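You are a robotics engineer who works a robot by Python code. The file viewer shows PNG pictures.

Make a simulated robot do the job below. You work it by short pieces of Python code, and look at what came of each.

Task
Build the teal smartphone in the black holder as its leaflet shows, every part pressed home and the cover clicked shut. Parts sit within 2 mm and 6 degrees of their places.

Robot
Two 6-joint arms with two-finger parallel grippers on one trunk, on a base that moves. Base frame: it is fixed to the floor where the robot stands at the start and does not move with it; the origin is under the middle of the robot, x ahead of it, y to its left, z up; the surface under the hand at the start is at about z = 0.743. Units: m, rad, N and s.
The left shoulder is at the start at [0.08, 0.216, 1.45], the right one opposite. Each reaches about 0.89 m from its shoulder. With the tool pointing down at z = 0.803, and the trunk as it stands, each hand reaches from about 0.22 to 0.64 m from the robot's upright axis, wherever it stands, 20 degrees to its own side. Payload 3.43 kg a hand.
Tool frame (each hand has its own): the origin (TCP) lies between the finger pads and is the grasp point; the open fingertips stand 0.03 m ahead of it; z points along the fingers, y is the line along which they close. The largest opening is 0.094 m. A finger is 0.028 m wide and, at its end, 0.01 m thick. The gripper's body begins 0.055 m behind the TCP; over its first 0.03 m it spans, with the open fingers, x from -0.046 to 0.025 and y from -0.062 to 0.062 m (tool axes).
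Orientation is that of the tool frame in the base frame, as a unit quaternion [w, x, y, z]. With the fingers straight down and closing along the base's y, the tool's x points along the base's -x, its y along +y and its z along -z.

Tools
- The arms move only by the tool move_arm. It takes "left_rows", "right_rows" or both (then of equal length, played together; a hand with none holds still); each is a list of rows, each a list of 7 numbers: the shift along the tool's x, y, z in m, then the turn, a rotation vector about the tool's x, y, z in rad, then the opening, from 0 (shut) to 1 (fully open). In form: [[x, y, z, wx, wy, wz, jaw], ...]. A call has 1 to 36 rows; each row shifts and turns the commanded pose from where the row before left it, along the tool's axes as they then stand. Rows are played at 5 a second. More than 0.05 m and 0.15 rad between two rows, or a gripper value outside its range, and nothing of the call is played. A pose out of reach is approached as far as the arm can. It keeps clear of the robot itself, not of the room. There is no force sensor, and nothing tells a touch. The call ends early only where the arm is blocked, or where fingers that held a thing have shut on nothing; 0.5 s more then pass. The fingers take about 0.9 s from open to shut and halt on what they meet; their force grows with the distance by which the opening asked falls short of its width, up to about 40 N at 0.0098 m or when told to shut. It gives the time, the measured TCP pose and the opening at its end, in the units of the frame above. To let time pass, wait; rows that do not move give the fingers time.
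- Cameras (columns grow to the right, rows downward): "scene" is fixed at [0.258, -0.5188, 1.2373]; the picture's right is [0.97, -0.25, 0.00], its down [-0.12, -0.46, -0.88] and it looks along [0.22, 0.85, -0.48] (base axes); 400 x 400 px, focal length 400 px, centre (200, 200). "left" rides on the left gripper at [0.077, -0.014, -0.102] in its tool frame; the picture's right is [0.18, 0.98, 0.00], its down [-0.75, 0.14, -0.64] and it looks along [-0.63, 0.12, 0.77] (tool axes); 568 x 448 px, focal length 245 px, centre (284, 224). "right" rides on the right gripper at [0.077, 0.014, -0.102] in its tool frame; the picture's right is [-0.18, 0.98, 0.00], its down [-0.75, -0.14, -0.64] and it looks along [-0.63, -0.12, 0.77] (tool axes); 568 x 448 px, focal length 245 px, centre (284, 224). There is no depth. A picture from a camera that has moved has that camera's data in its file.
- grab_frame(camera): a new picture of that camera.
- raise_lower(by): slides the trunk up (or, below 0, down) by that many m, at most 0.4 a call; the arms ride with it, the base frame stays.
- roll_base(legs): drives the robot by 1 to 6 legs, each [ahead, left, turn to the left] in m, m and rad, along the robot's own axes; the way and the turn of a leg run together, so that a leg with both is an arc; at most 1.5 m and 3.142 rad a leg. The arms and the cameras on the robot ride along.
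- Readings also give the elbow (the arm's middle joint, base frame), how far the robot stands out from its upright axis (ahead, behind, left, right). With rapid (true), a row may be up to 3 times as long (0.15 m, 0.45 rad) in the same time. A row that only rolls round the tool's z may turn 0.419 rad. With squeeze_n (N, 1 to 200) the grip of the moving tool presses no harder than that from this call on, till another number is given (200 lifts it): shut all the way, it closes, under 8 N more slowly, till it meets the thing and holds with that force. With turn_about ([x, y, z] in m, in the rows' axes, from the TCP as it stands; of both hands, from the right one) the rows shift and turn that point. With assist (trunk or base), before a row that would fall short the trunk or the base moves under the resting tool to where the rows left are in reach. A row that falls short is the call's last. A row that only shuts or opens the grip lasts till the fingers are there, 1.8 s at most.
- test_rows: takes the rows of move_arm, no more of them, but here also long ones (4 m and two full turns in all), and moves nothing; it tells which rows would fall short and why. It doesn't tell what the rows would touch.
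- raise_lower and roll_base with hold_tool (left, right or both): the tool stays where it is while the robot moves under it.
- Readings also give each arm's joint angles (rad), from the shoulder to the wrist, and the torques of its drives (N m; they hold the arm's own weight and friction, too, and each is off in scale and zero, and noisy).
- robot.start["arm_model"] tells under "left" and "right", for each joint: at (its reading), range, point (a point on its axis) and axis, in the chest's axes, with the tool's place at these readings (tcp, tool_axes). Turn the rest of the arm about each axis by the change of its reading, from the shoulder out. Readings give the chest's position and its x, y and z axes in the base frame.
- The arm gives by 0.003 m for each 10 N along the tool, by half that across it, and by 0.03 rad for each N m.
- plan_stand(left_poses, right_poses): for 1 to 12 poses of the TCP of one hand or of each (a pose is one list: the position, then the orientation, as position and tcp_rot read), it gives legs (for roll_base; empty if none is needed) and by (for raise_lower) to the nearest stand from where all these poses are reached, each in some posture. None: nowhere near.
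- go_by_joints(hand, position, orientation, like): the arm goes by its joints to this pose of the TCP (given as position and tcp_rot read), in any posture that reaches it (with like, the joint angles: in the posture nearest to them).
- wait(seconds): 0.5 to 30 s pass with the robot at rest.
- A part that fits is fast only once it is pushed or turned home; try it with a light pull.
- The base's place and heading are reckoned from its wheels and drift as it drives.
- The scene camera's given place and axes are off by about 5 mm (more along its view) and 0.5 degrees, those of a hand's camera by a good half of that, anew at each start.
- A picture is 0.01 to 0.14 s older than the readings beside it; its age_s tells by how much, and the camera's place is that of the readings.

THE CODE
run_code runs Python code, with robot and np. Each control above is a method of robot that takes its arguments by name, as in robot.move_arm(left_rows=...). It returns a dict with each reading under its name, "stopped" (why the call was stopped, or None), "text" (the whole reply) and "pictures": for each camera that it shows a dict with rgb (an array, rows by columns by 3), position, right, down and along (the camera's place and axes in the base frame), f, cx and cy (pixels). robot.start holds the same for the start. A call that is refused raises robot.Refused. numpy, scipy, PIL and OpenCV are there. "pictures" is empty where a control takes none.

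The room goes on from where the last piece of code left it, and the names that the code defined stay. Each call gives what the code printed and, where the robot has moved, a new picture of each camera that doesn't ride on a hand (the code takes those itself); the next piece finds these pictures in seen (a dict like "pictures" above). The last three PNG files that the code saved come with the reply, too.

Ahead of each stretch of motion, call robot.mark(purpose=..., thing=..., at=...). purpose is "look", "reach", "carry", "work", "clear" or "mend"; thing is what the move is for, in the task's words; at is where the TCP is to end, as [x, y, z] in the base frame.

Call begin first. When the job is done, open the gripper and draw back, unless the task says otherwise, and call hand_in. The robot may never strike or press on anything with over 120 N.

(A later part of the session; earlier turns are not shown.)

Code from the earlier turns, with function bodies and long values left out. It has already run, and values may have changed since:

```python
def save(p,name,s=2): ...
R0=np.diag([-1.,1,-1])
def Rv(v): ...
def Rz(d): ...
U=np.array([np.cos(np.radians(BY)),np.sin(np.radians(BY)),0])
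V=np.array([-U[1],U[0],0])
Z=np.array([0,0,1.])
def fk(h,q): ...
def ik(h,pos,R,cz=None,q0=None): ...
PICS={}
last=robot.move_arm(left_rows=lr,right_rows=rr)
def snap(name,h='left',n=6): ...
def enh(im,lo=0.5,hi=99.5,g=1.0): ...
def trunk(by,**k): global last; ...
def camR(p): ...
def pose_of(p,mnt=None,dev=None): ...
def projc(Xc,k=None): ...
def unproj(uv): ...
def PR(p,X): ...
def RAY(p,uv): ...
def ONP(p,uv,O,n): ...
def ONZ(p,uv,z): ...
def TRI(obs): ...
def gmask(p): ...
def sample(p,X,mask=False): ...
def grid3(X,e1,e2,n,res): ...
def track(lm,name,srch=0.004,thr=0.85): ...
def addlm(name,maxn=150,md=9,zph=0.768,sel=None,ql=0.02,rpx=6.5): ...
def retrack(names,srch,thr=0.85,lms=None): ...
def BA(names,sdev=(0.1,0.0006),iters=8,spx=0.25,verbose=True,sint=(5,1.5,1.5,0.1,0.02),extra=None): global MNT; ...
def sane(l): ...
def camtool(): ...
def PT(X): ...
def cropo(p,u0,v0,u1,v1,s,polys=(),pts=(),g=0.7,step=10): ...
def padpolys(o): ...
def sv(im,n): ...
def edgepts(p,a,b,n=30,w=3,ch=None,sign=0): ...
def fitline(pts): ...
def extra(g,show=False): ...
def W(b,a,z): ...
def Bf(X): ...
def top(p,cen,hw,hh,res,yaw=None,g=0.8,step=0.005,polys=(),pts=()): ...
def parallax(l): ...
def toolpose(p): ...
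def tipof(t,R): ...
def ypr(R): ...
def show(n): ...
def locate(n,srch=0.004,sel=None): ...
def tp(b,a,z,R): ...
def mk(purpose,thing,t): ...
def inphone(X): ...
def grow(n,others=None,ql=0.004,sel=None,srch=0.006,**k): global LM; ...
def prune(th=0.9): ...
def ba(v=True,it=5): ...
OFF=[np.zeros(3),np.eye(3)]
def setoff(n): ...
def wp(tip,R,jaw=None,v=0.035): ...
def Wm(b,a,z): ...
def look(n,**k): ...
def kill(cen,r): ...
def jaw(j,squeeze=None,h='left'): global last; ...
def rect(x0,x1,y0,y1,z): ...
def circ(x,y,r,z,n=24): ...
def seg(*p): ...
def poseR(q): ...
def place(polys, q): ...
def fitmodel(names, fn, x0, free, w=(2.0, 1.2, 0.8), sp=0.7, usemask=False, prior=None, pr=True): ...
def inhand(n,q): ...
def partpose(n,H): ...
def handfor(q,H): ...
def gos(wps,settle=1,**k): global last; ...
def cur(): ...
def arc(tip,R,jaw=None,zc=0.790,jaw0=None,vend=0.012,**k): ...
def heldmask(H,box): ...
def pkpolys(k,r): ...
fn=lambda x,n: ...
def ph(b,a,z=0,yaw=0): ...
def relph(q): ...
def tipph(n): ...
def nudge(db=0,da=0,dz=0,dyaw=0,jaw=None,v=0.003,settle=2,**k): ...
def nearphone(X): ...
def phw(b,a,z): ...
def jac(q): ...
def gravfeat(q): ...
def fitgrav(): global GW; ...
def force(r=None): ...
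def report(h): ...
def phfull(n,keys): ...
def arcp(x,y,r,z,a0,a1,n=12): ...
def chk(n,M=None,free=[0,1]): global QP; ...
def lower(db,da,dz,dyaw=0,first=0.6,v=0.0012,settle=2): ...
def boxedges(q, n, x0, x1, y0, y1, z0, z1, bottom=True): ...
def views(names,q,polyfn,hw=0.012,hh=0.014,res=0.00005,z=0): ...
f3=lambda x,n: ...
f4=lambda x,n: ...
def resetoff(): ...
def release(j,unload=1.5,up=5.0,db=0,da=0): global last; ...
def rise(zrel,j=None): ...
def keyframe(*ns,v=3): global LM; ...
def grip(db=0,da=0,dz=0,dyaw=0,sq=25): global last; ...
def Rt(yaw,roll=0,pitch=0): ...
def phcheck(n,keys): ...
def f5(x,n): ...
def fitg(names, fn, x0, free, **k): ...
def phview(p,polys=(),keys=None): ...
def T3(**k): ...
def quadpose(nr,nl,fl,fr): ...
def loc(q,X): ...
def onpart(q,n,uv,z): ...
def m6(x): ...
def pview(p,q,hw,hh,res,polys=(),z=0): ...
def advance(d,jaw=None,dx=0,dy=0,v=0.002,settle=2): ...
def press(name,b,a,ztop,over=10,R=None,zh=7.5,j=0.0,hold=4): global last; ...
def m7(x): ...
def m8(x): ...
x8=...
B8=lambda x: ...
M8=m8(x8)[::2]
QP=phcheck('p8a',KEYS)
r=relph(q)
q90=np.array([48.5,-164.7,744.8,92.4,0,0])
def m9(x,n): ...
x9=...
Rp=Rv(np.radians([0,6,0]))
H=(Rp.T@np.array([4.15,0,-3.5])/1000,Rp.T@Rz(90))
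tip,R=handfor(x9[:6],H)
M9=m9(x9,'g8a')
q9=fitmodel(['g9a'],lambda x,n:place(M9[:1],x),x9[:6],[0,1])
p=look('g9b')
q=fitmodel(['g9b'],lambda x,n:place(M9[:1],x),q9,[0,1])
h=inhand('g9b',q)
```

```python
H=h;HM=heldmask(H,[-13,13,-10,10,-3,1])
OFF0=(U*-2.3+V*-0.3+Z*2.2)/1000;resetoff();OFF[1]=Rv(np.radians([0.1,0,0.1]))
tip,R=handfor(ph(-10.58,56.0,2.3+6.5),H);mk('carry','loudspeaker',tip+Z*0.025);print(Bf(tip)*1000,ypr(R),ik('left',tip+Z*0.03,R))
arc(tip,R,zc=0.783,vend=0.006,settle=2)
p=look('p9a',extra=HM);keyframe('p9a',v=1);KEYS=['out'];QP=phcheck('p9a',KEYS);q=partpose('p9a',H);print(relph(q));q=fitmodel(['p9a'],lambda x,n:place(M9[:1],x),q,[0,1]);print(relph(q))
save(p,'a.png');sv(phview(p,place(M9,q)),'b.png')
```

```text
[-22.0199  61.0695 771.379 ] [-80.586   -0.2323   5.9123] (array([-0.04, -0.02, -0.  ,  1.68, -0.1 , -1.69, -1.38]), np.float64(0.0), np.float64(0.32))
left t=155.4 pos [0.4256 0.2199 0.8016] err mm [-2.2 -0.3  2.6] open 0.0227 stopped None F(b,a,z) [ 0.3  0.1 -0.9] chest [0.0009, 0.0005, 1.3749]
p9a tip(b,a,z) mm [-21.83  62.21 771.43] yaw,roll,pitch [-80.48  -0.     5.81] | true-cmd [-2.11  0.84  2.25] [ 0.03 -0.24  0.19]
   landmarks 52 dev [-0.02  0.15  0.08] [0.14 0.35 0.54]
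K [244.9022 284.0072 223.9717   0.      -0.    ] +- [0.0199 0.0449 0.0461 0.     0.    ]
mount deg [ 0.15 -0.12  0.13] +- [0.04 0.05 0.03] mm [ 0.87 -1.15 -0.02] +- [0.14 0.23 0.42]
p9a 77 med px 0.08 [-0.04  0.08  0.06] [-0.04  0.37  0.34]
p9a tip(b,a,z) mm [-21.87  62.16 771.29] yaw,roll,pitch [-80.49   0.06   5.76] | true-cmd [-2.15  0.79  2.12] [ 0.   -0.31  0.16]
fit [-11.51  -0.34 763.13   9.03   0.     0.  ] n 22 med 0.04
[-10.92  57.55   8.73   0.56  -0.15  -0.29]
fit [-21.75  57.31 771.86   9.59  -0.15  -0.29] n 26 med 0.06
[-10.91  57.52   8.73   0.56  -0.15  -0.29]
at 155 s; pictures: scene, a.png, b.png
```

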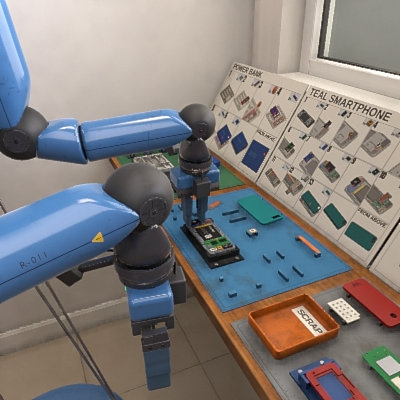

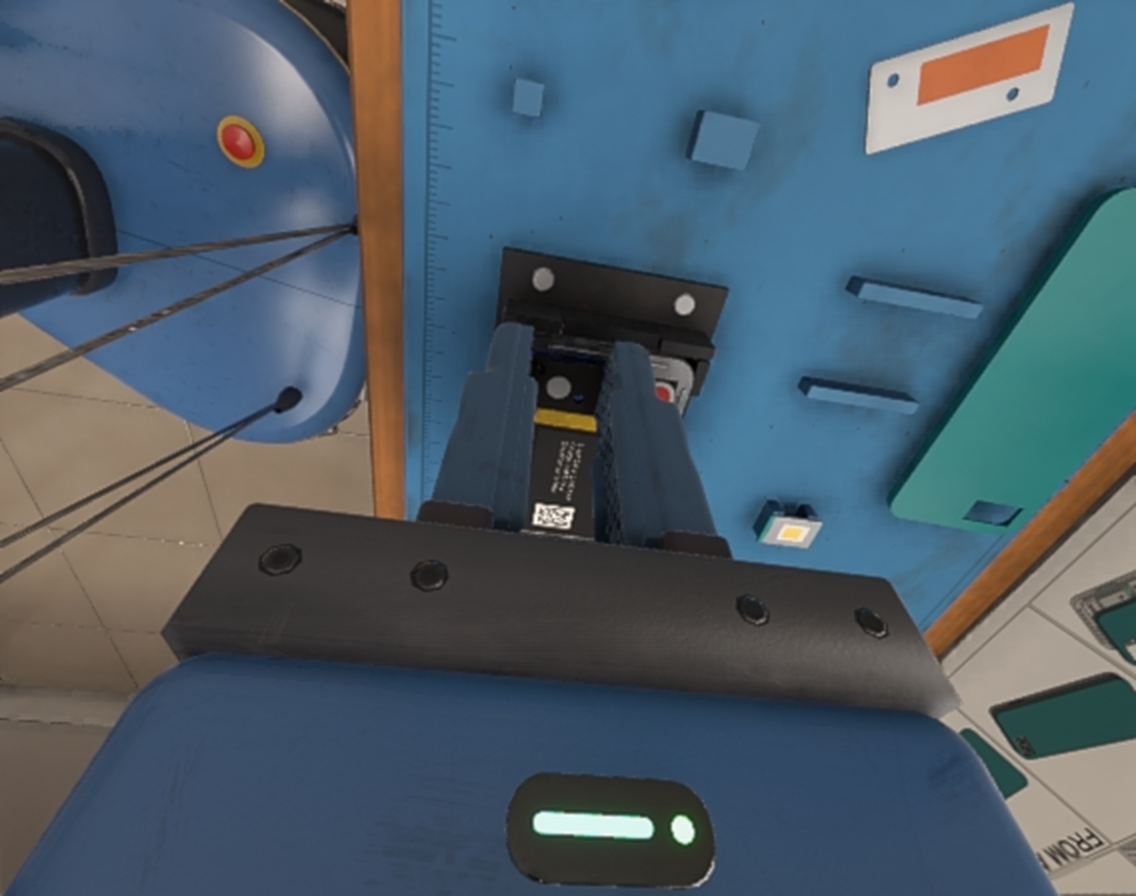

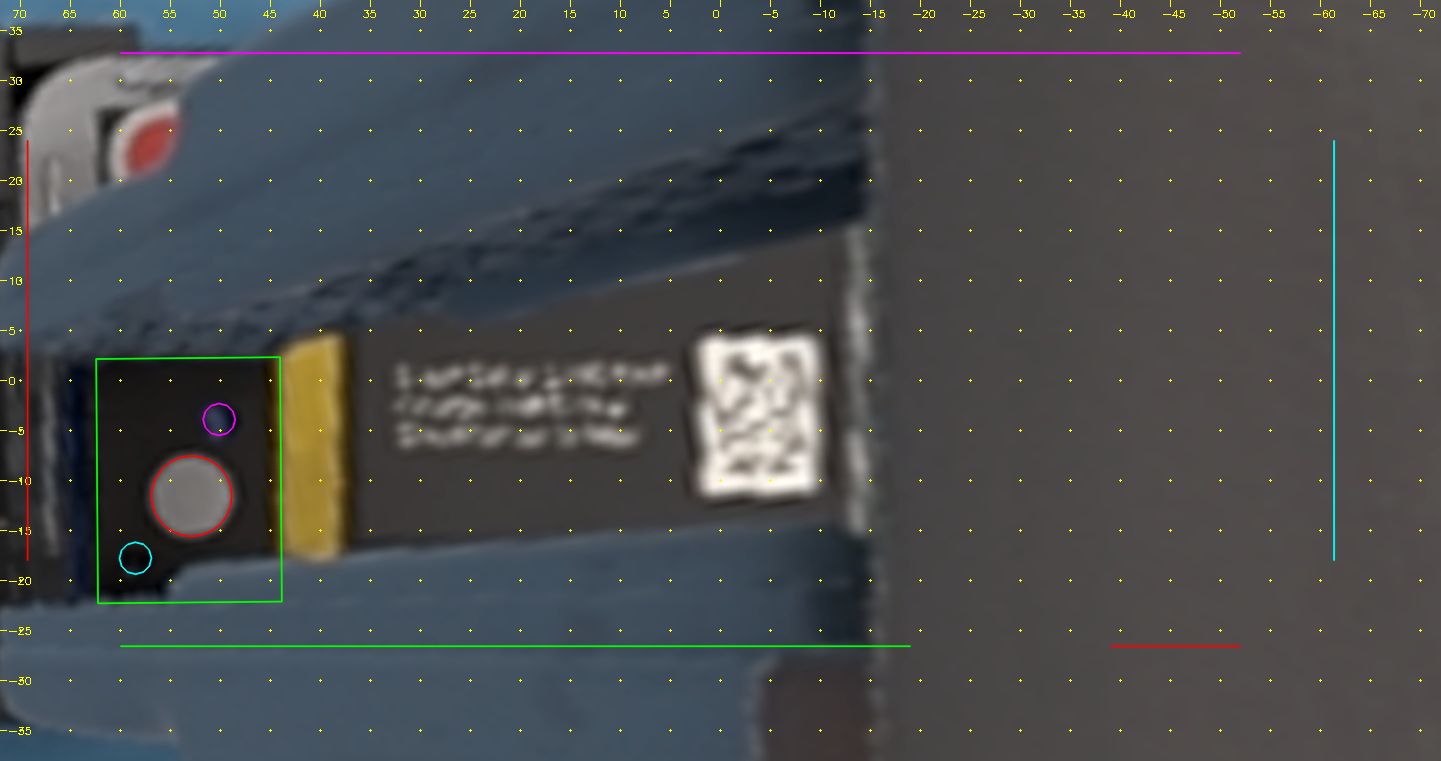

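```python
QP=np.array([-11.5,0.2,763.13,9.53,0,0])
for n in ['p8c','g9a']: locate(n)
QP=phcheck('p8c',['out']);print(phcheck('g9a',['out']))
r8=relph(fitmodel(['p8c'],lambda x,n:place(M8,x),np.r_[ph(3.14,16.53,2.2,90),0,0],[0,1,3]));print(r8)
M8v=[seg([x8[8],2,0],[x8[8],19,0]),M8[1]]
print(relph(fitmodel(['p9a'],lambda x,n:place(M8v,x),np.r_[ph(*r8[:4]),0,0],[0,1])))
LE=[seg([27.83,56,0],[27.83,61.5,0],[21,61.5,0]),seg([32.74,51,0],[32.74,60,0]),seg([17,69.29,0],[24,69.29,0]),seg([-18,69.29,0],[1,69.29,0])]
print(fitmodel(['p9a'],lambda x,n:place(LE,x),QP,[0,1],w=(1,0.7),sp=0.3))
sv(pview(p,np.r_[ph(3,55,0),0,0],0.02,0.035,0.00006,place(LE,QP)+place(M8v,ph(*r8[:4]))),'a.png')
print(relph(partpose('p9a',H)))
```

```text
fit [-11.48   0.23 763.13   9.53   0.     0.  ] n 236 med 0.10
fit [-11.29   0.46 763.13   9.52   0.     0.  ] n 117 med 0.05
[-11.2876   0.4642 763.13     9.5187   0.       0.    ]
fit [ -8.37  16.68 765.33  98.89   0.     0.  ] n 169 med 0.24
[ 3.06 16.46  2.2  89.35  0.    0.  ]
fit [ -8.12  16.49 765.33  98.88   0.     0.  ] n 88 med 0.15
[ 3.31 16.27  2.2  89.35  0.    0.  ]
fit [-11.48  -0.09 763.13   9.53   0.     0.  ] n 134 med 0.17
[-11.4825  -0.0869 763.13     9.5345   0.       0.    ]
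[-10.45  57.07   8.73   0.06  -0.15  -0.29]
at 155 s; pictures: a.png
```

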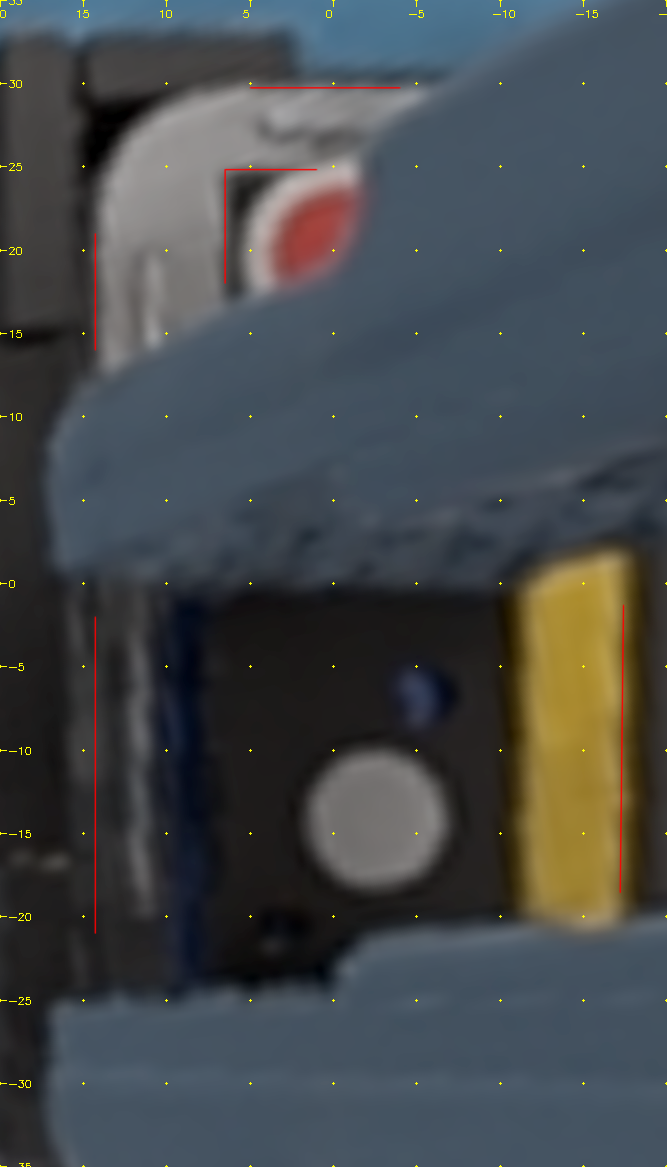

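```python
QP=np.array([-11.42,0.1,763.13,9.53,0,0])
def chk0(n,M=None,free=[0,1]):
    p=look(n,extra=HM);q=partpose(n,H);print('   tip',tipph(n),'predicted',relph(q))
    if M is not None: print('   seen',relph(fitmodel([n],lambda x,n:place(M,x),q,free,pr=False)))
    return p
nudge(0,-0.8,-1.7,v=0.001);p=chk0('p9b',M9[:1])
```

```text
left t=156.5 pos [0.4246 0.2198 0.8004] err mm [-3.4  0.4  3.1] open 0.0227 stopped None F(b,a,z) [-0.6  0.3  0.4] chest [0.001, 0.0005, 1.3749]
p9b tip(b,a,z) mm [-22.14  61.17 770.83] yaw,roll,pitch [-80.45   0.08   5.78] | true-cmd [-2.42  0.6   3.35] [ 0.02 -0.33  0.2 ]
   landmarks 71 dev [0.06 0.01 0.16] [-0.22 -1.72  1.79]
   tip [-10.9   61.03   7.7  -89.98   0.08   5.78] predicted [-10.78  56.2    8.26   0.1   -0.13  -0.31]
   seen [-10.75  56.19   8.26   0.1   -0.13  -0.31]
at 157 s; pictures: scene
```

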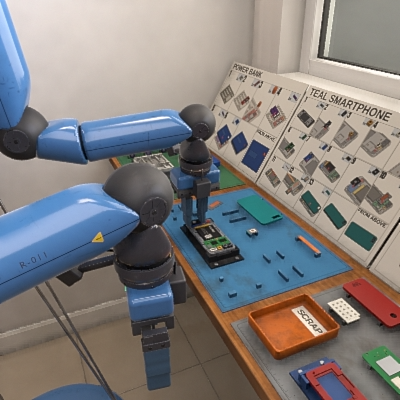

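```python
lower(0.12,-0.05,3.9,first=0.4,v=0.001);p=chk0('p9c',M9[:1])
sv(cropo(p,245,160,350,225,11,g=0.5),'a.png')
```

```text
left t=158.0 pos [0.4253 0.2193 0.7979] err mm [-2.8 -0.1  4.5] open 0.0227 stopped None F(b,a,z) [0.5 0.1 0.8] chest [0.0007, 0.0004, 1.3749]
p9c tip(b,a,z) mm [-21.4   60.88 767.56] yaw,roll,pitch [-80.45   0.12   5.79] | true-cmd [-1.8   0.37  3.98] [ 0.04 -0.36  0.2 ]
   landmarks 67 dev [-0.02  0.   -0.01] [-0.62  1.08 -0.08]
   tip [-10.16  60.75   4.43 -89.98   0.12   5.79] predicted [-10.03  55.92   4.99   0.1   -0.12  -0.35]
   seen [-10.02  55.9    4.99   0.1   -0.12  -0.35]
at 158 s; pictures: scene, a.png
```

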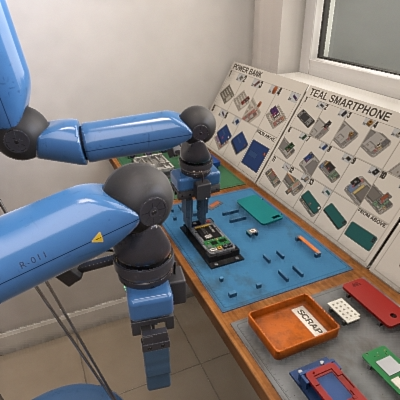

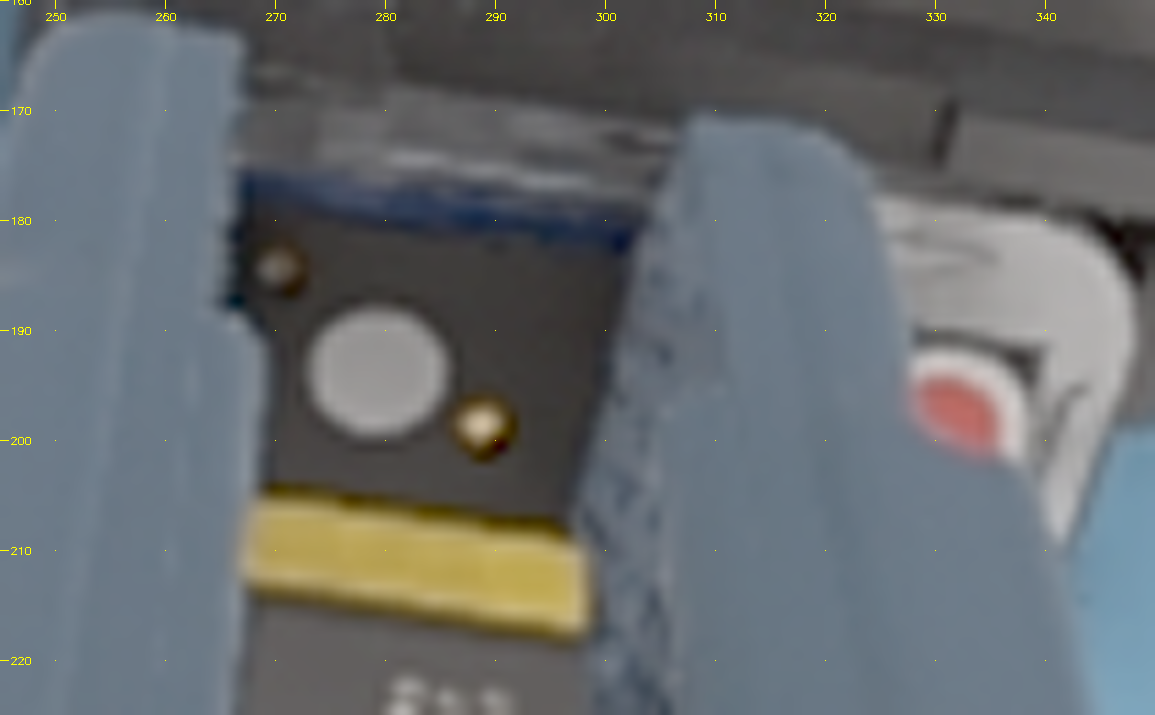

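```python
lower(-0.3,0,0.6,first=0.2,v=0.001,settle=0)
mk('clear','loudspeaker',np.array(last['left_position'])+Z*0.004)
release(0.30,0.0,4.5);p=chk0('p9d')
q=fitmodel(['p9d'],lambda x,n:place(M9[:1],x),np.r_[ph(-10.58,56.0,3.5),0,0],[0,1]);r=relph(q);print(r);print(fitmodel(['p9d'],lambda x,n:place(LE,x),QP,[0,1],w=(1,0.7),sp=0.3))
sv(cropo(p,245,160,350,225,11,[PR(p,pl) for pl in place(M9[:2],ph(-10.58,56.0,3.5))],g=0.5),'a.png')
if abs(r[1]-56)<0.7:
    OFF0=(U*-2.1+V*0.3+Z*3.0)/1000;resetoff()
    mk('work','loudspeaker',phw(-7,64,36));HM=[]
    chk_=chk;chk=chk0
    p=press('p9e',-7,70.6,6.7,over=10,R=Rt(QP[3]-90,0,12),zh=10.5);chk=chk_
sv(np.hstack([top(PICS[n],Wm(72,153,744.5),0.018,0.032,0.0001,yaw=35) for n in ['M','g7a','p9a','g2b']]),'b.png')
```

```text
left t=158.5 pos [0.4253 0.2193 0.7978] err mm [-2.5 -0.   5. ] open 0.0227 stopped None F(b,a,z) [0.2 0.4 2.7] chest [0.0005, 0.0004, 1.3749]
left t=160.6 pos [0.4268 0.2184 0.7992] err mm [-1.  -0.9  1.9] open 0.0278 stopped None F(b,a,z) [ 0.1 -0.1 -0.7] chest [0.0012, 0.0005, 1.3748]
p9d tip(b,a,z) mm [-21.61  60.48 768.61] yaw,roll,pitch [-80.45   0.15   5.81] | true-cmd [-1.71 -0.04  1.13] [ 0.06 -0.39  0.2 ]
   landmarks 67 dev [-0.02  0.06  0.07] [ 0.18  0.29 -0.5 ]
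   tip [-10.36  60.35   5.48 -89.98   0.15   5.81] predicted [-10.24  55.51   6.04   0.1   -0.1   -0.38]
fit [-21.35  55.25 766.63   9.53   0.     0.  ] n 26 med 0.15
[-10.09  55.12   3.5    0.     0.     0.  ]
fit [-11.53  -0.08 763.13   9.53   0.     0.  ] n 121 med 0.12
[-11.5307  -0.0847 763.13     9.53     0.       0.    ]
at 161 s; pictures: scene, a.png, b.png
```

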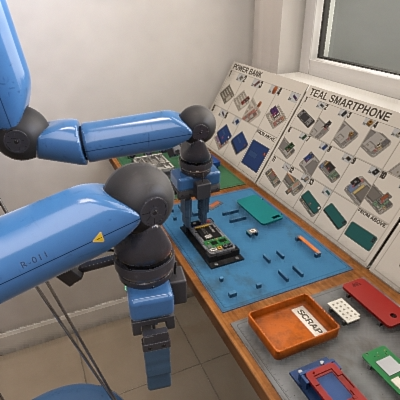

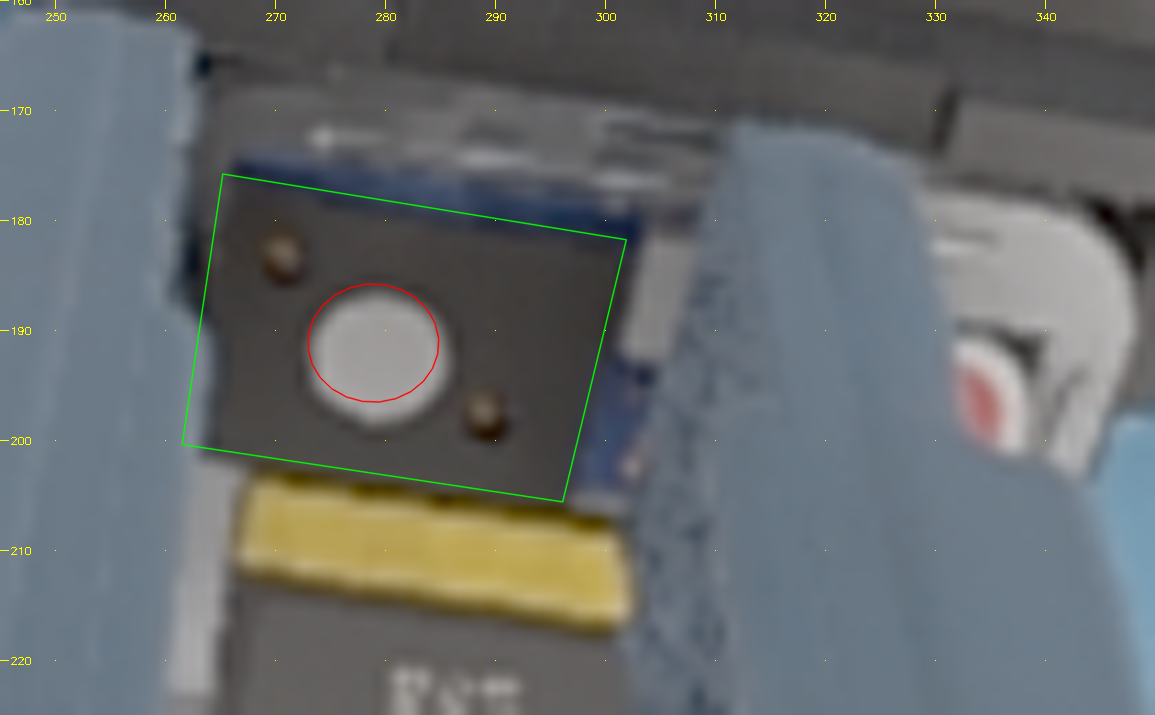

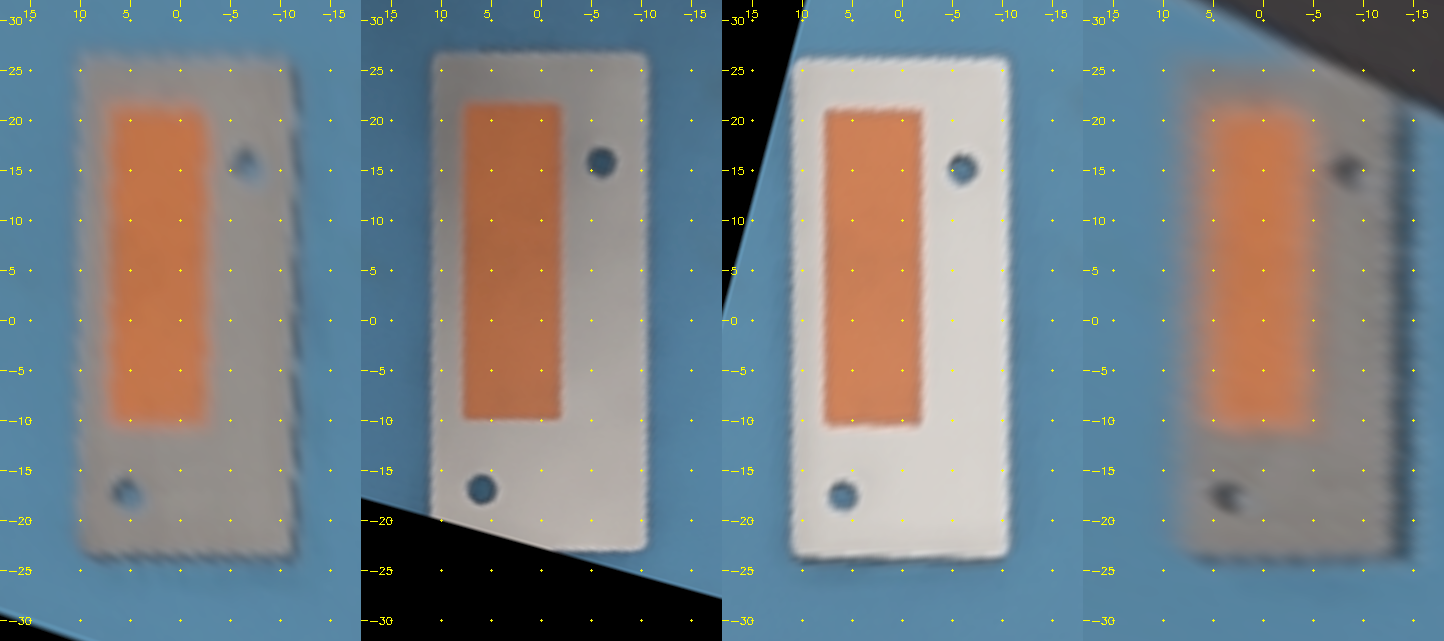

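```python
OFF0=(U*-2.1+V*0.3+Z*2.6)/1000;resetoff()
mk('work','loudspeaker',phw(-9,64,36));HM=[]
chk_=chk;chk=chk0
p=press('p9e',-9,70.4,8.0,over=1.3,R=Rt(QP[3]-90,0,12),zh=11.5,hold=2);chk=chk_
nudge(0,0,-9,v=0.003,settle=4);p=chk0('p9f')
```

```text
left t=163.3 pos [0.4258 0.2248 0.8003] err mm [-2.5 -1.3  3.7] open 0.0001 stopped None F(b,a,z) [-0.4  0.2  1.3] chest [0.0006, 0.0005, 1.3749]
p9e tip(b,a,z) mm [-20.45  70.6  770.34] yaw,roll,pitch [-80.36   0.43  12.02] | true-cmd [-2.33  0.38  3.11] [ 0.17 -0.37  0.18]
   landmarks 81 dev [-0.04  0.01  0.01] [ 0.05  0.14 -0.33]
   tip [ -9.23  70.48   7.21 -89.89   0.43  12.02] predicted [-9.11 65.61  7.25  0.09  6.11 -0.66]
left t=165.2 pos [0.4251 0.2261 0.7994] err mm [-3.2  0.  11.8] open 0.0001 stopped None F(b,a,z) [-2.7  2.8 19.8] chest [-0.0025, -0.001, 1.374]
p9f tip(b,a,z) mm [-20.42  70.35 769.69] yaw,roll,pitch [-80.31   0.64  11.96] | true-cmd [-2.31  0.12 11.46] [ 0.15 -0.57  0.19]
   landmarks 80 dev [ 0.01 -0.02  0.03] [ 0.39 -0.15 -1.08]
   tip [ -9.21  70.22   6.56 -89.84   0.64  11.96] predicted [-9.08 65.36  6.6   0.09  6.05 -0.86]
at 165 s; pictures: scene
```

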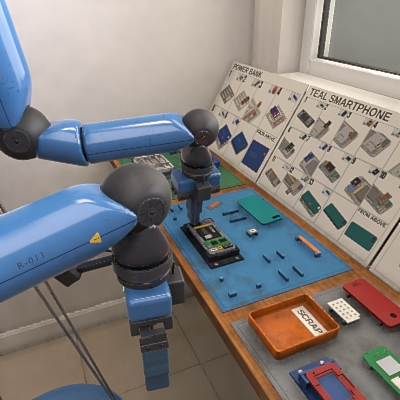

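```python
q100=np.r_[Bf(place([np.array([[1.6,0.1,0]])],[72,153,743.4,35])[0][0])*1000,35,0,0]
def m10(x): return [rect(*x[6:10],0.05),circ(x[10],x[11],1.45,0,12),circ(x[12],x[13],1.45,0,12),rect(-25,25,-10.9,10.9,0)]
x10=fitmodel(['g7a','p9a','g6a','M'],lambda x,n:place(m10(x)[:1 if n=='M' else 4],x),np.r_[q100,-11.8,19.8,-2.1,7.7,-18.8,5.8,13.9,-6.1],[0,1,2,3]+list(range(6,14)),w=(2,1,0.8),usemask=True)
M10=m10(x10)
H=(np.array([3.5,0,-3.5])/1000,Rz(90))
tip,R=handfor(x10[:6],H);mk('reach','shield plate',tip+Z*0.026)
OFF0=(U*-2.5+V*0.2+Z*2.6)/1000
rise(14)
arc(tip,R,0.61,zc=0.780,vend=0.009,settle=2)
p=look('g10a');keyframe('g10a',v=1);save(p,'a.png')
q10=fitmodel(['g10a'],lambda x,n:place(M10[:3],x),x10[:6],[0,1,3]);h=inhand('g10a',q10);print(h[0]*1000,ypr(h[1]@R0));fitmodel(['g10a'],lambda x,n:place(M10[:3],x),x10[:6],[0,1,2,3])
sv(pview(p,q10,0.018,0.032,0.00008,place(M10,q10)),'b.png')
```

```text
fit [ 73.81 153.94 743.38  34.88   0.     0.   -11.95  19.88  -2.19   7.65 -19.02   5.73  13.97  -6.28] n 937 med 0.10
left t=166.2 pos [0.4255 0.2257 0.8062] err mm [-2.8 -0.4  2.3] open 0.0001 stopped None F(b,a,z) [-0.1  0.2 -0.2] chest [0.0003, 0.0002, 1.3745]
left t=168.5 pos [0.5029 0.3334 0.778 ] err mm [-1.4  0.1  3.7] open 0.0576 stopped None F(b,a,z) [ 0.8  0.  -0.8] chest [0.0007, 0.0003, 1.3746]
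g10a tip(b,a,z) mm [ 73.6  157.59 747.2 ] yaw,roll,pitch [-55.25   0.19  -0.4 ] | true-cmd [-1.22  0.68  2.92] [-0.14 -0.34  0.03]
   landmarks 50 dev [-0.05  0.07  0.02] [ 0.38  1.1  -1.3 ]
K [244.9021 284.0125 223.9655   0.       0.    ] +- [0.0198 0.0442 0.0458 0.     0.    ]
mount deg [ 0.14 -0.11  0.13] +- [0.04 0.04 0.03] mm [ 0.86 -1.14 -0.11] +- [0.14 0.23 0.41]
g10a 82 med px 0.12 [-0.02  0.04  0.04] [ 0.26  0.7  -1.16]
g10a tip(b,a,z) mm [ 73.5  157.3  747.32] yaw,roll,pitch [-55.23   0.23  -0.39] | true-cmd [-1.32  0.39  3.05] [-0.11 -0.36  0.05]
fit [ 73.88 153.87 743.38  35.03   0.     0.  ] n 137 med 0.10
[ 3.2342 -1.1249 -3.9639] [90.2646  0.3897  0.2309]
fit [ 73.84 153.93 743.48  35.03   0.     0.  ] n 138 med 0.10
at 169 s; pictures: scene, a.png, b.png
```

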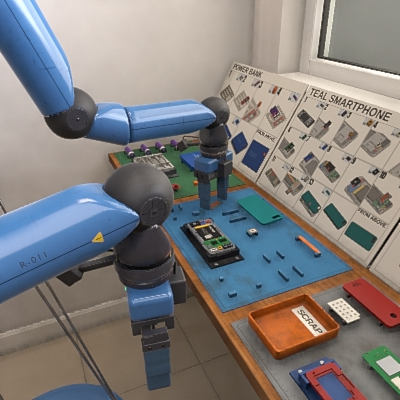

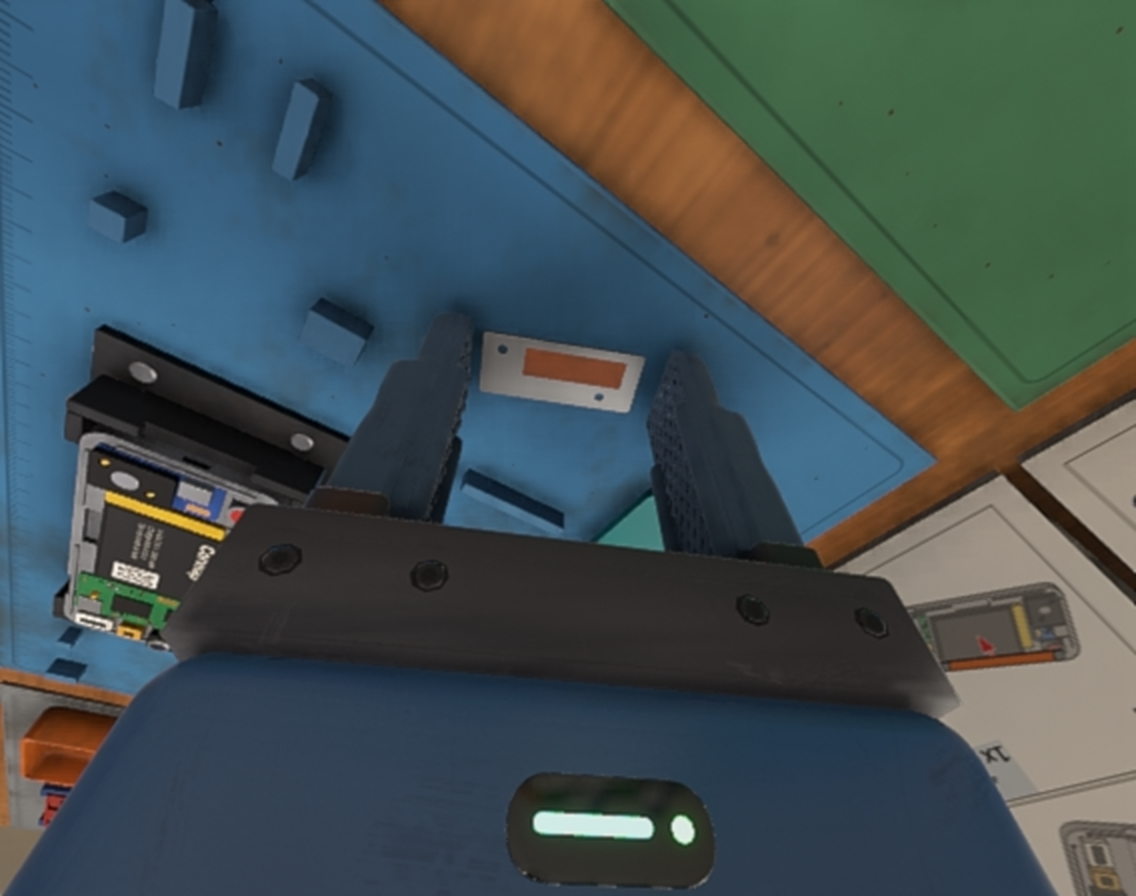

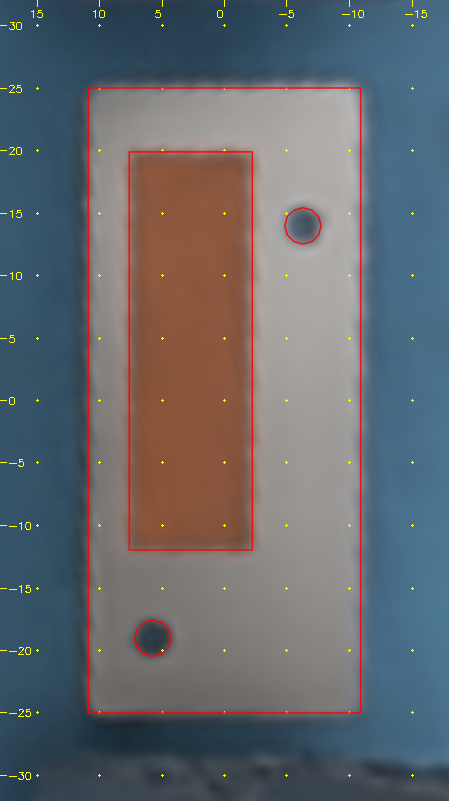

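```python
kill(Wm(*q10[:3]),0.031);setoff('g10a')
tip,R=handfor(q10,(np.array([3.4,-0.3,1.75])/1000,Rz(90)))
gos([wp(tip,R,None,0.002)],settle=1)
jaw(0,14);p=look('g10b')
for fr in ([0,1,3],[0,1,2,3],range(6)):
    q=fitmodel(['g10b'],lambda x,n:place(M10[:3],x),q10,fr);h=inhand('g10b',q);print(h[0]*1000,ypr(h[1]@R0))
sv(cropo(p,220,145,360,235,9,[PR(p,pl) for pl in place(M10,q10)]),'a.png')
```

```text
left t=169.6 pos [0.502  0.333  0.7721] err mm [-1.7  0.1  3.5] open 0.0577 stopped None F(b,a,z) [-0.2  0.6  2.7] chest [0.0001, 0.0001, 1.3746]
left t=171.0 pos [0.5023 0.333  0.7721] err mm [-1.4  0.1  3.5] open 0.0501 stopped None F(b,a,z) [-0.1  0.3  2.7] chest [0.0003, 0.0002, 1.3746]
g10b tip(b,a,z) mm [ 72.52 157.12 742.63] yaw,roll,pitch [-54.76  -0.07   0.01] | true-cmd [-1.5   0.43  4.05] [-0.14 -0.3   0.26]
   landmarks 59 dev [-0.07  0.01  0.02] [ 1.66 -0.35 -1.05]
fit [ 74.2  153.93 743.38  35.23   0.     0.  ] n 137 med 0.10
[3.6072 0.1375 0.7493] [89.9856 -0.0084 -0.069 ]
fit [ 74.12 154.03 743.59  35.22   0.     0.  ] n 138 med 0.07
[3.4774 0.1106 0.9646] [89.9822 -0.0084 -0.069 ]
fit [ 74.12 154.02 743.56  35.38   0.24  -0.31] n 140 med 0.05
[3.4915 0.1092 0.928 ] [90.1345  0.2316 -0.3798]
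at 171 s; pictures: scene, a.png
```

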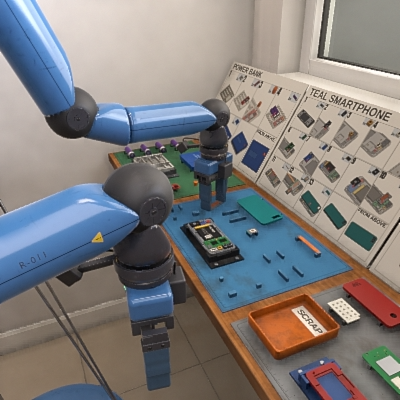

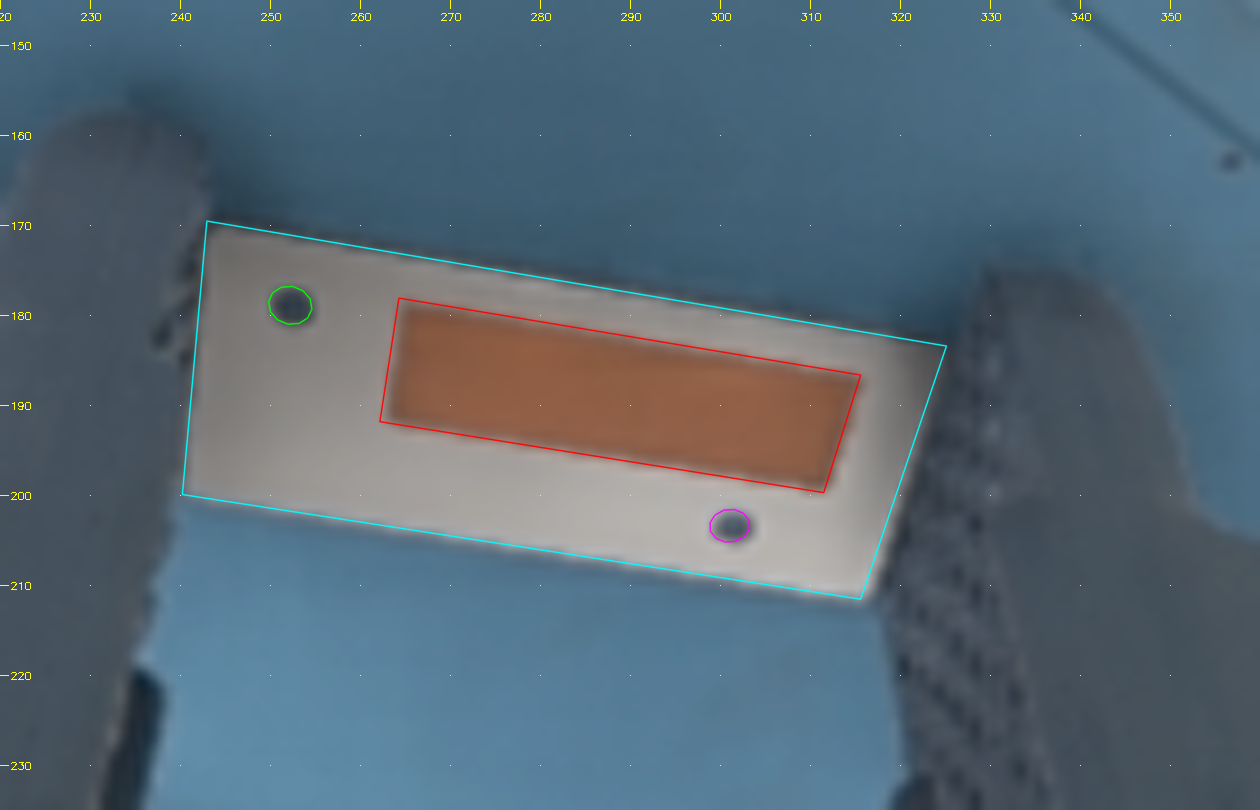

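```python
H=(np.array([3.53,0.12,0.87])/1000,Rz(90));HM=heldmask(H,[-26,26,-12,12,-1,1])
OFF0=(U*-2.3+V*-0.2+Z*2.2)/1000;resetoff();OFF[1]=Rv(np.radians([0.2,0,0.2]))
tip,R=handfor(ph(3.14,-31.75,1.0+6.2),H);mk('carry','shield plate',tip+Z*0.026)
arc(tip,R,zc=0.782,vend=0.006,settle=2)
KEYS=['out'];p=chk('p10a',M10[:3],[0,1,3])
print(relph(fitmodel(['p10a'],lambda x,n:place(M8,x),np.r_[ph(*r8[:4]),0,0],[0,1,3])))
sv(phview(p),'a.png')
sv(cropo(PICS['g10a'],25,205,130,330,8),'b.png')
```

```text
left t=173.8 pos [0.4536 0.1368 0.7996] err mm [-2.  -0.7  2.3] open 0.0501 stopped None F(b,a,z) [-0.6  0.2  0.1] chest [0.0007, 0.0003, 1.3746]
p10a tip(b,a,z) mm [ -7.8  -28.46 770.43] yaw,roll,pitch [-80.2    0.08  -0.19] | true-cmd [-1.61 -0.53  3.17] [ 0.03 -0.11  0.47]
   landmarks 51 dev [-0.01 -0.1  -0.02] [-0.04 -0.24  0.06]
fit [-11.4   -0.17 763.13   9.75   0.     0.  ] n 254 med 0.15
   tip [  3.58 -28.28   7.3  -89.95   0.08  -0.19] predicted [  3.7  -31.81   8.18   0.05  -0.19  -0.08]
   seen [  3.72 -31.82   8.18   0.06  -0.19  -0.08]
fit [ -8.52  16.13 765.33  99.7    0.     0.  ] n 171 med 0.24
[ 2.89 16.3   2.2  89.95  0.    0.  ]
at 174 s; pictures: scene, a.png, b.png
```

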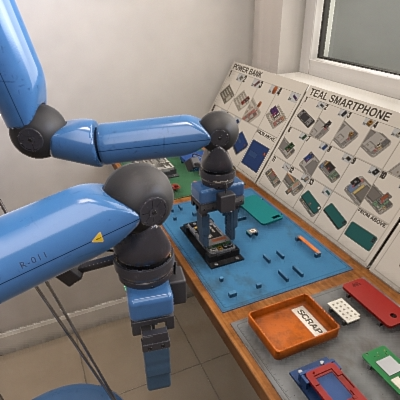

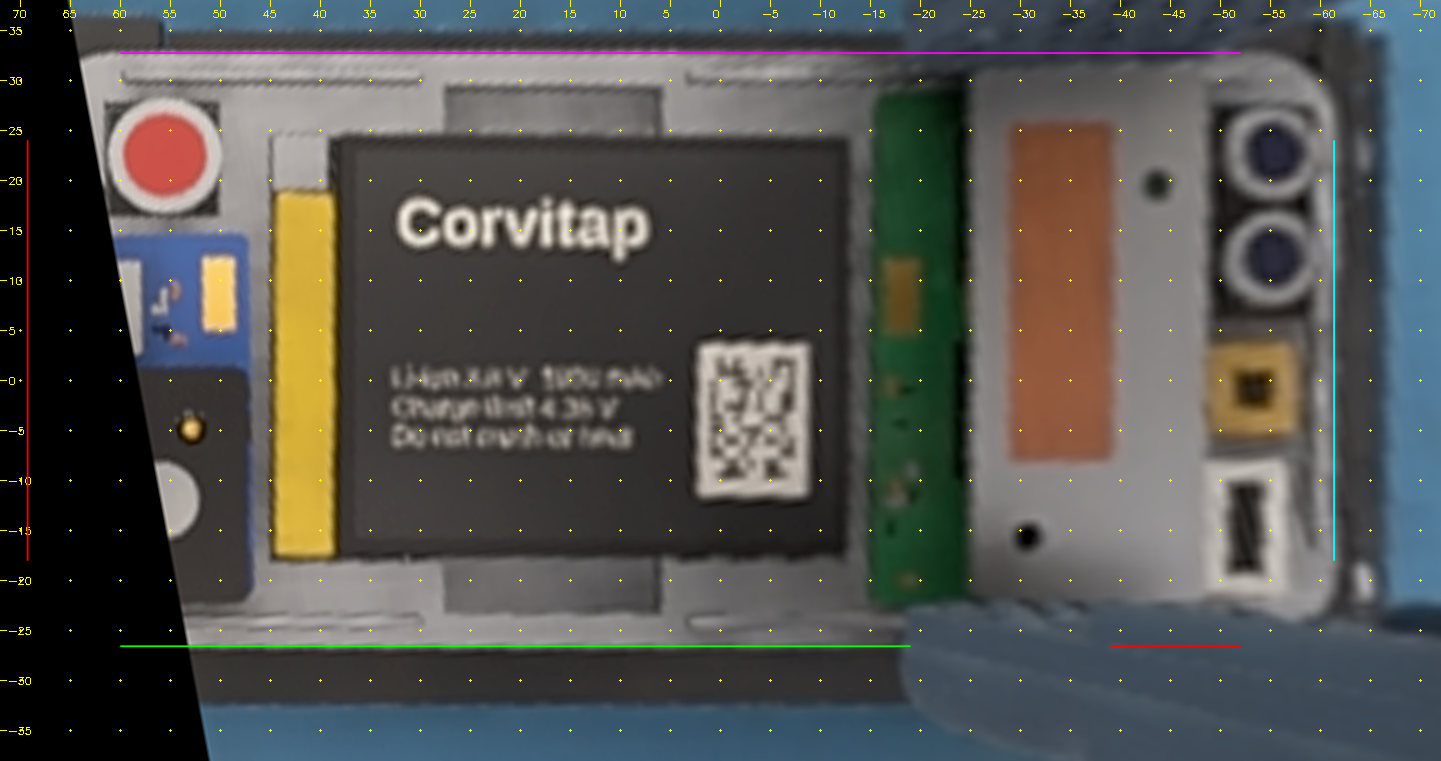

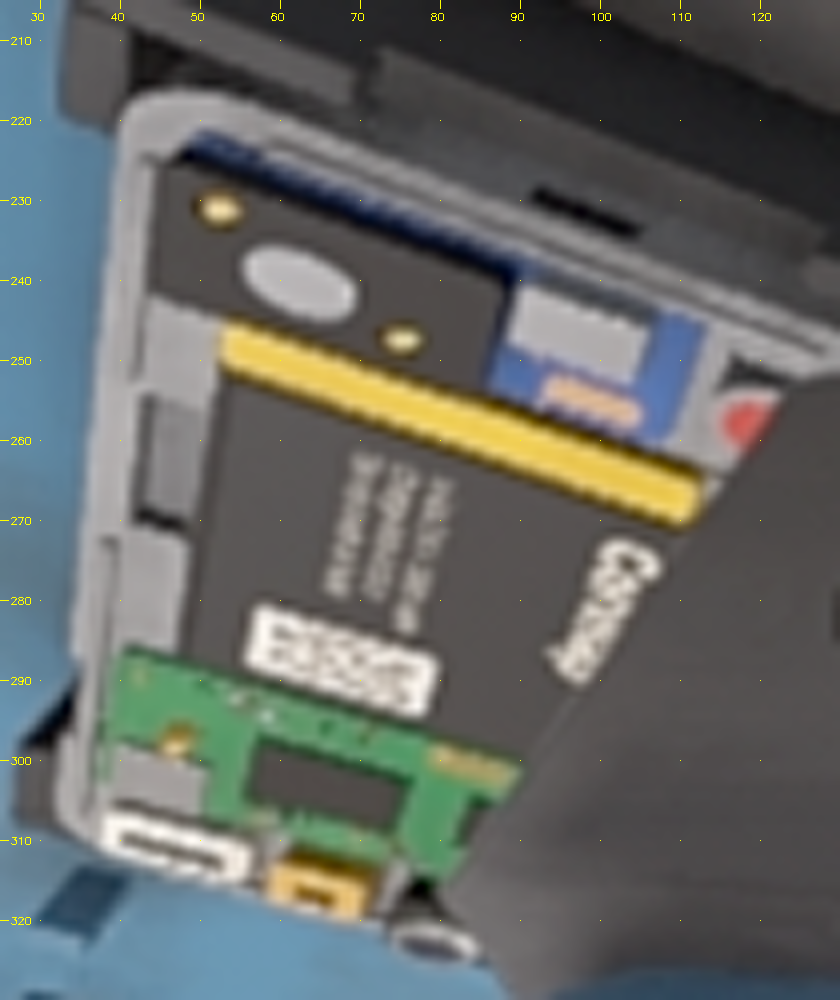

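```python
lower(-0.5,-0.1,4.4,first=0.4,v=0.001);p=chk('p10b',M10[:3],[0,1,3])
sv(cropo(p,220,145,360,235,9),'a.png')
```

```text
left t=175.4 pos [0.453 0.138 0.797] err mm [-2.1  0.6  4.1] open 0.0501 stopped None F(b,a,z) [ 0.6 -0.5  0.3] chest [0.0008, 0.0003, 1.3746]
p10b tip(b,a,z) mm [ -9.09 -27.89 766.84] yaw,roll,pitch [-80.19   0.06  -0.26] | true-cmd [-2.4   0.14  3.98] [-0.05 -0.11  0.48]
   landmarks 47 dev [ 0.02 -0.02 -0.03] [-0.11  0.07  0.47]
fit [-11.56  -0.2  763.13   9.65   0.     0.  ] n 248 med 0.15
   tip [  2.5  -27.69   3.71 -89.84   0.06  -0.26] predicted [  2.63 -31.21   4.6    0.16  -0.26  -0.06]
   seen [  2.68 -31.63   4.6    0.17  -0.26  -0.06]
at 175 s; pictures: scene, a.png
```

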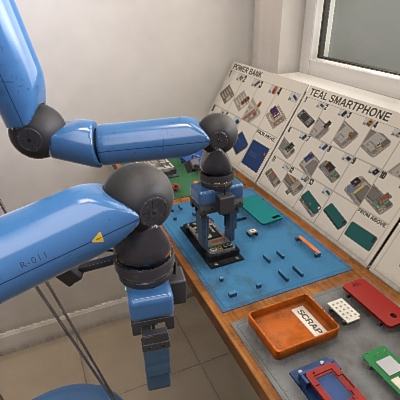

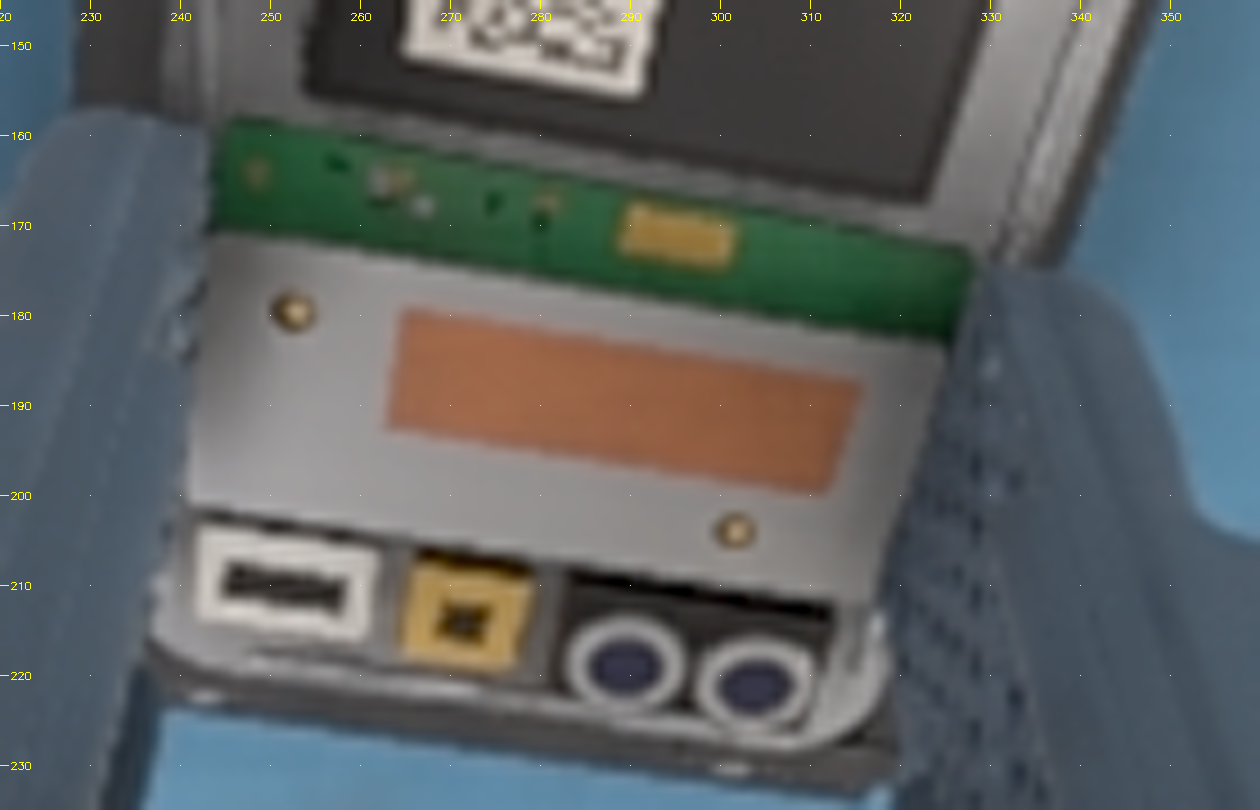

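```python
lower(0.3,-0.2,1.5,first=0.3,v=0.001,settle=1)
mk('clear','shield plate',np.array(last['left_position'])+Z*0.005)
release(0.585,0.3,6.0);p=chk('p10c')
q=fitmodel(['p10c'],lambda x,n:place(M10[:1],x),np.r_[ph(3.14,-31.75,3.3),0,0],[0,1,3]);r=relph(q);print(r)
print(relph(fitmodel(['p10c'],lambda x,n:place(M10[::3],x),q,[0,1,2,3])))
sv(cropo(p,220,145,360,235,9,[PR(p,pl) for pl in place(M10[::3],ph(3.14,-31.75,3.3))]),'a.png')
if abs(r[1]+31.75)<1.0 and abs(r[0]-3.1)<0.7:
    OFF0=(U*-2.1+V*-0.2+Z*2.4)/1000;resetoff()
    mk('work','shield plate',phw(0.5,-28,33));HM=[]
    p=press('p10d',0.5,-28,3.5,over=9.5,R=Rt(QP[3]-90,0,0),zh=8.5)
sv(np.vstack([top(PICS[n],Wm(171,-103,753),0.046,0.014,0.00007) for n in ['M','g2a','g2b']]),'b.png')
sv(np.hstack([cropo(PICS['g2b'],80,50,150,110,10),cropo(PICS['g2b'],185,145,245,205,10)]),'c.png')
```

```text
left t=176.1 pos [0.4525 0.1349 0.7963] err mm [-3.  -2.3  4.9] open 0.0501 stopped None F(b,a,z) [ 0.4 -0.7  1.1] chest [0.0006, 0.0003, 1.3746]
left t=178.0 pos [0.4539 0.1367 0.8003] err mm [-1.6 -0.5  2.6] open 0.0549 stopped None F(b,a,z) [ 0.  -0.1 -0.3] chest [0.0008, 0.0004, 1.3746]
p10c tip(b,a,z) mm [ -8.11 -28.41 770.23] yaw,roll,pitch [-80.69   0.05  -0.24] | true-cmd [-1.73 -0.19  2.57] [-0.03 -0.09 -0.02]
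   landmarks 48 dev [ 0.09 -0.11  0.1 ] [ 0.11 -0.69 -0.8 ]
fit [-11.61   0.12 763.13   9.52   0.     0.  ] n 253 med 0.15
   tip [  3.59 -28.53   7.1  -90.21   0.05  -0.24] predicted [  3.69 -32.05   7.99  -0.21  -0.24  -0.05]
fit [ -8.56 -32.24 766.43   9.66   0.     0.  ] n 113 med 0.10
[  3.15 -32.35   3.3    0.14   0.     0.  ]
fit [ -8.77 -31.43 767.88   9.69   0.     0.  ] n 310 med 0.10
[  2.94 -31.54   4.75   0.17   0.     0.  ]
left t=183.5 pos [0.4509 0.1385 0.7972] err mm [-1.8  1.3 12.5] open 0.0001 stopped None F(b,a,z) [-0.4  1.4 18.6] chest [-0.0021, -0.0005, 1.3749]
p10d tip(b,a,z) mm [-10.3  -27.13 767.09] yaw,roll,pitch [-80.68   0.53  -0.39] | true-cmd [-1.21  0.55 12.36] [-0.22 -0.54 -0.03]
   landmarks 63 dev [0.01 0.04 0.1 ] [-0.83 -0.03  0.32]
fit [-11.52  -0.13 763.13   9.6    0.     0.  ] n 220 med 0.11
   tip [  1.27 -26.99   3.96 -90.27   0.53  -0.39] predicted [  1.37 -30.52   4.86  -0.27  -0.39  -0.53]
at 184 s; pictures: scene, a.png, b.png, c.png
```

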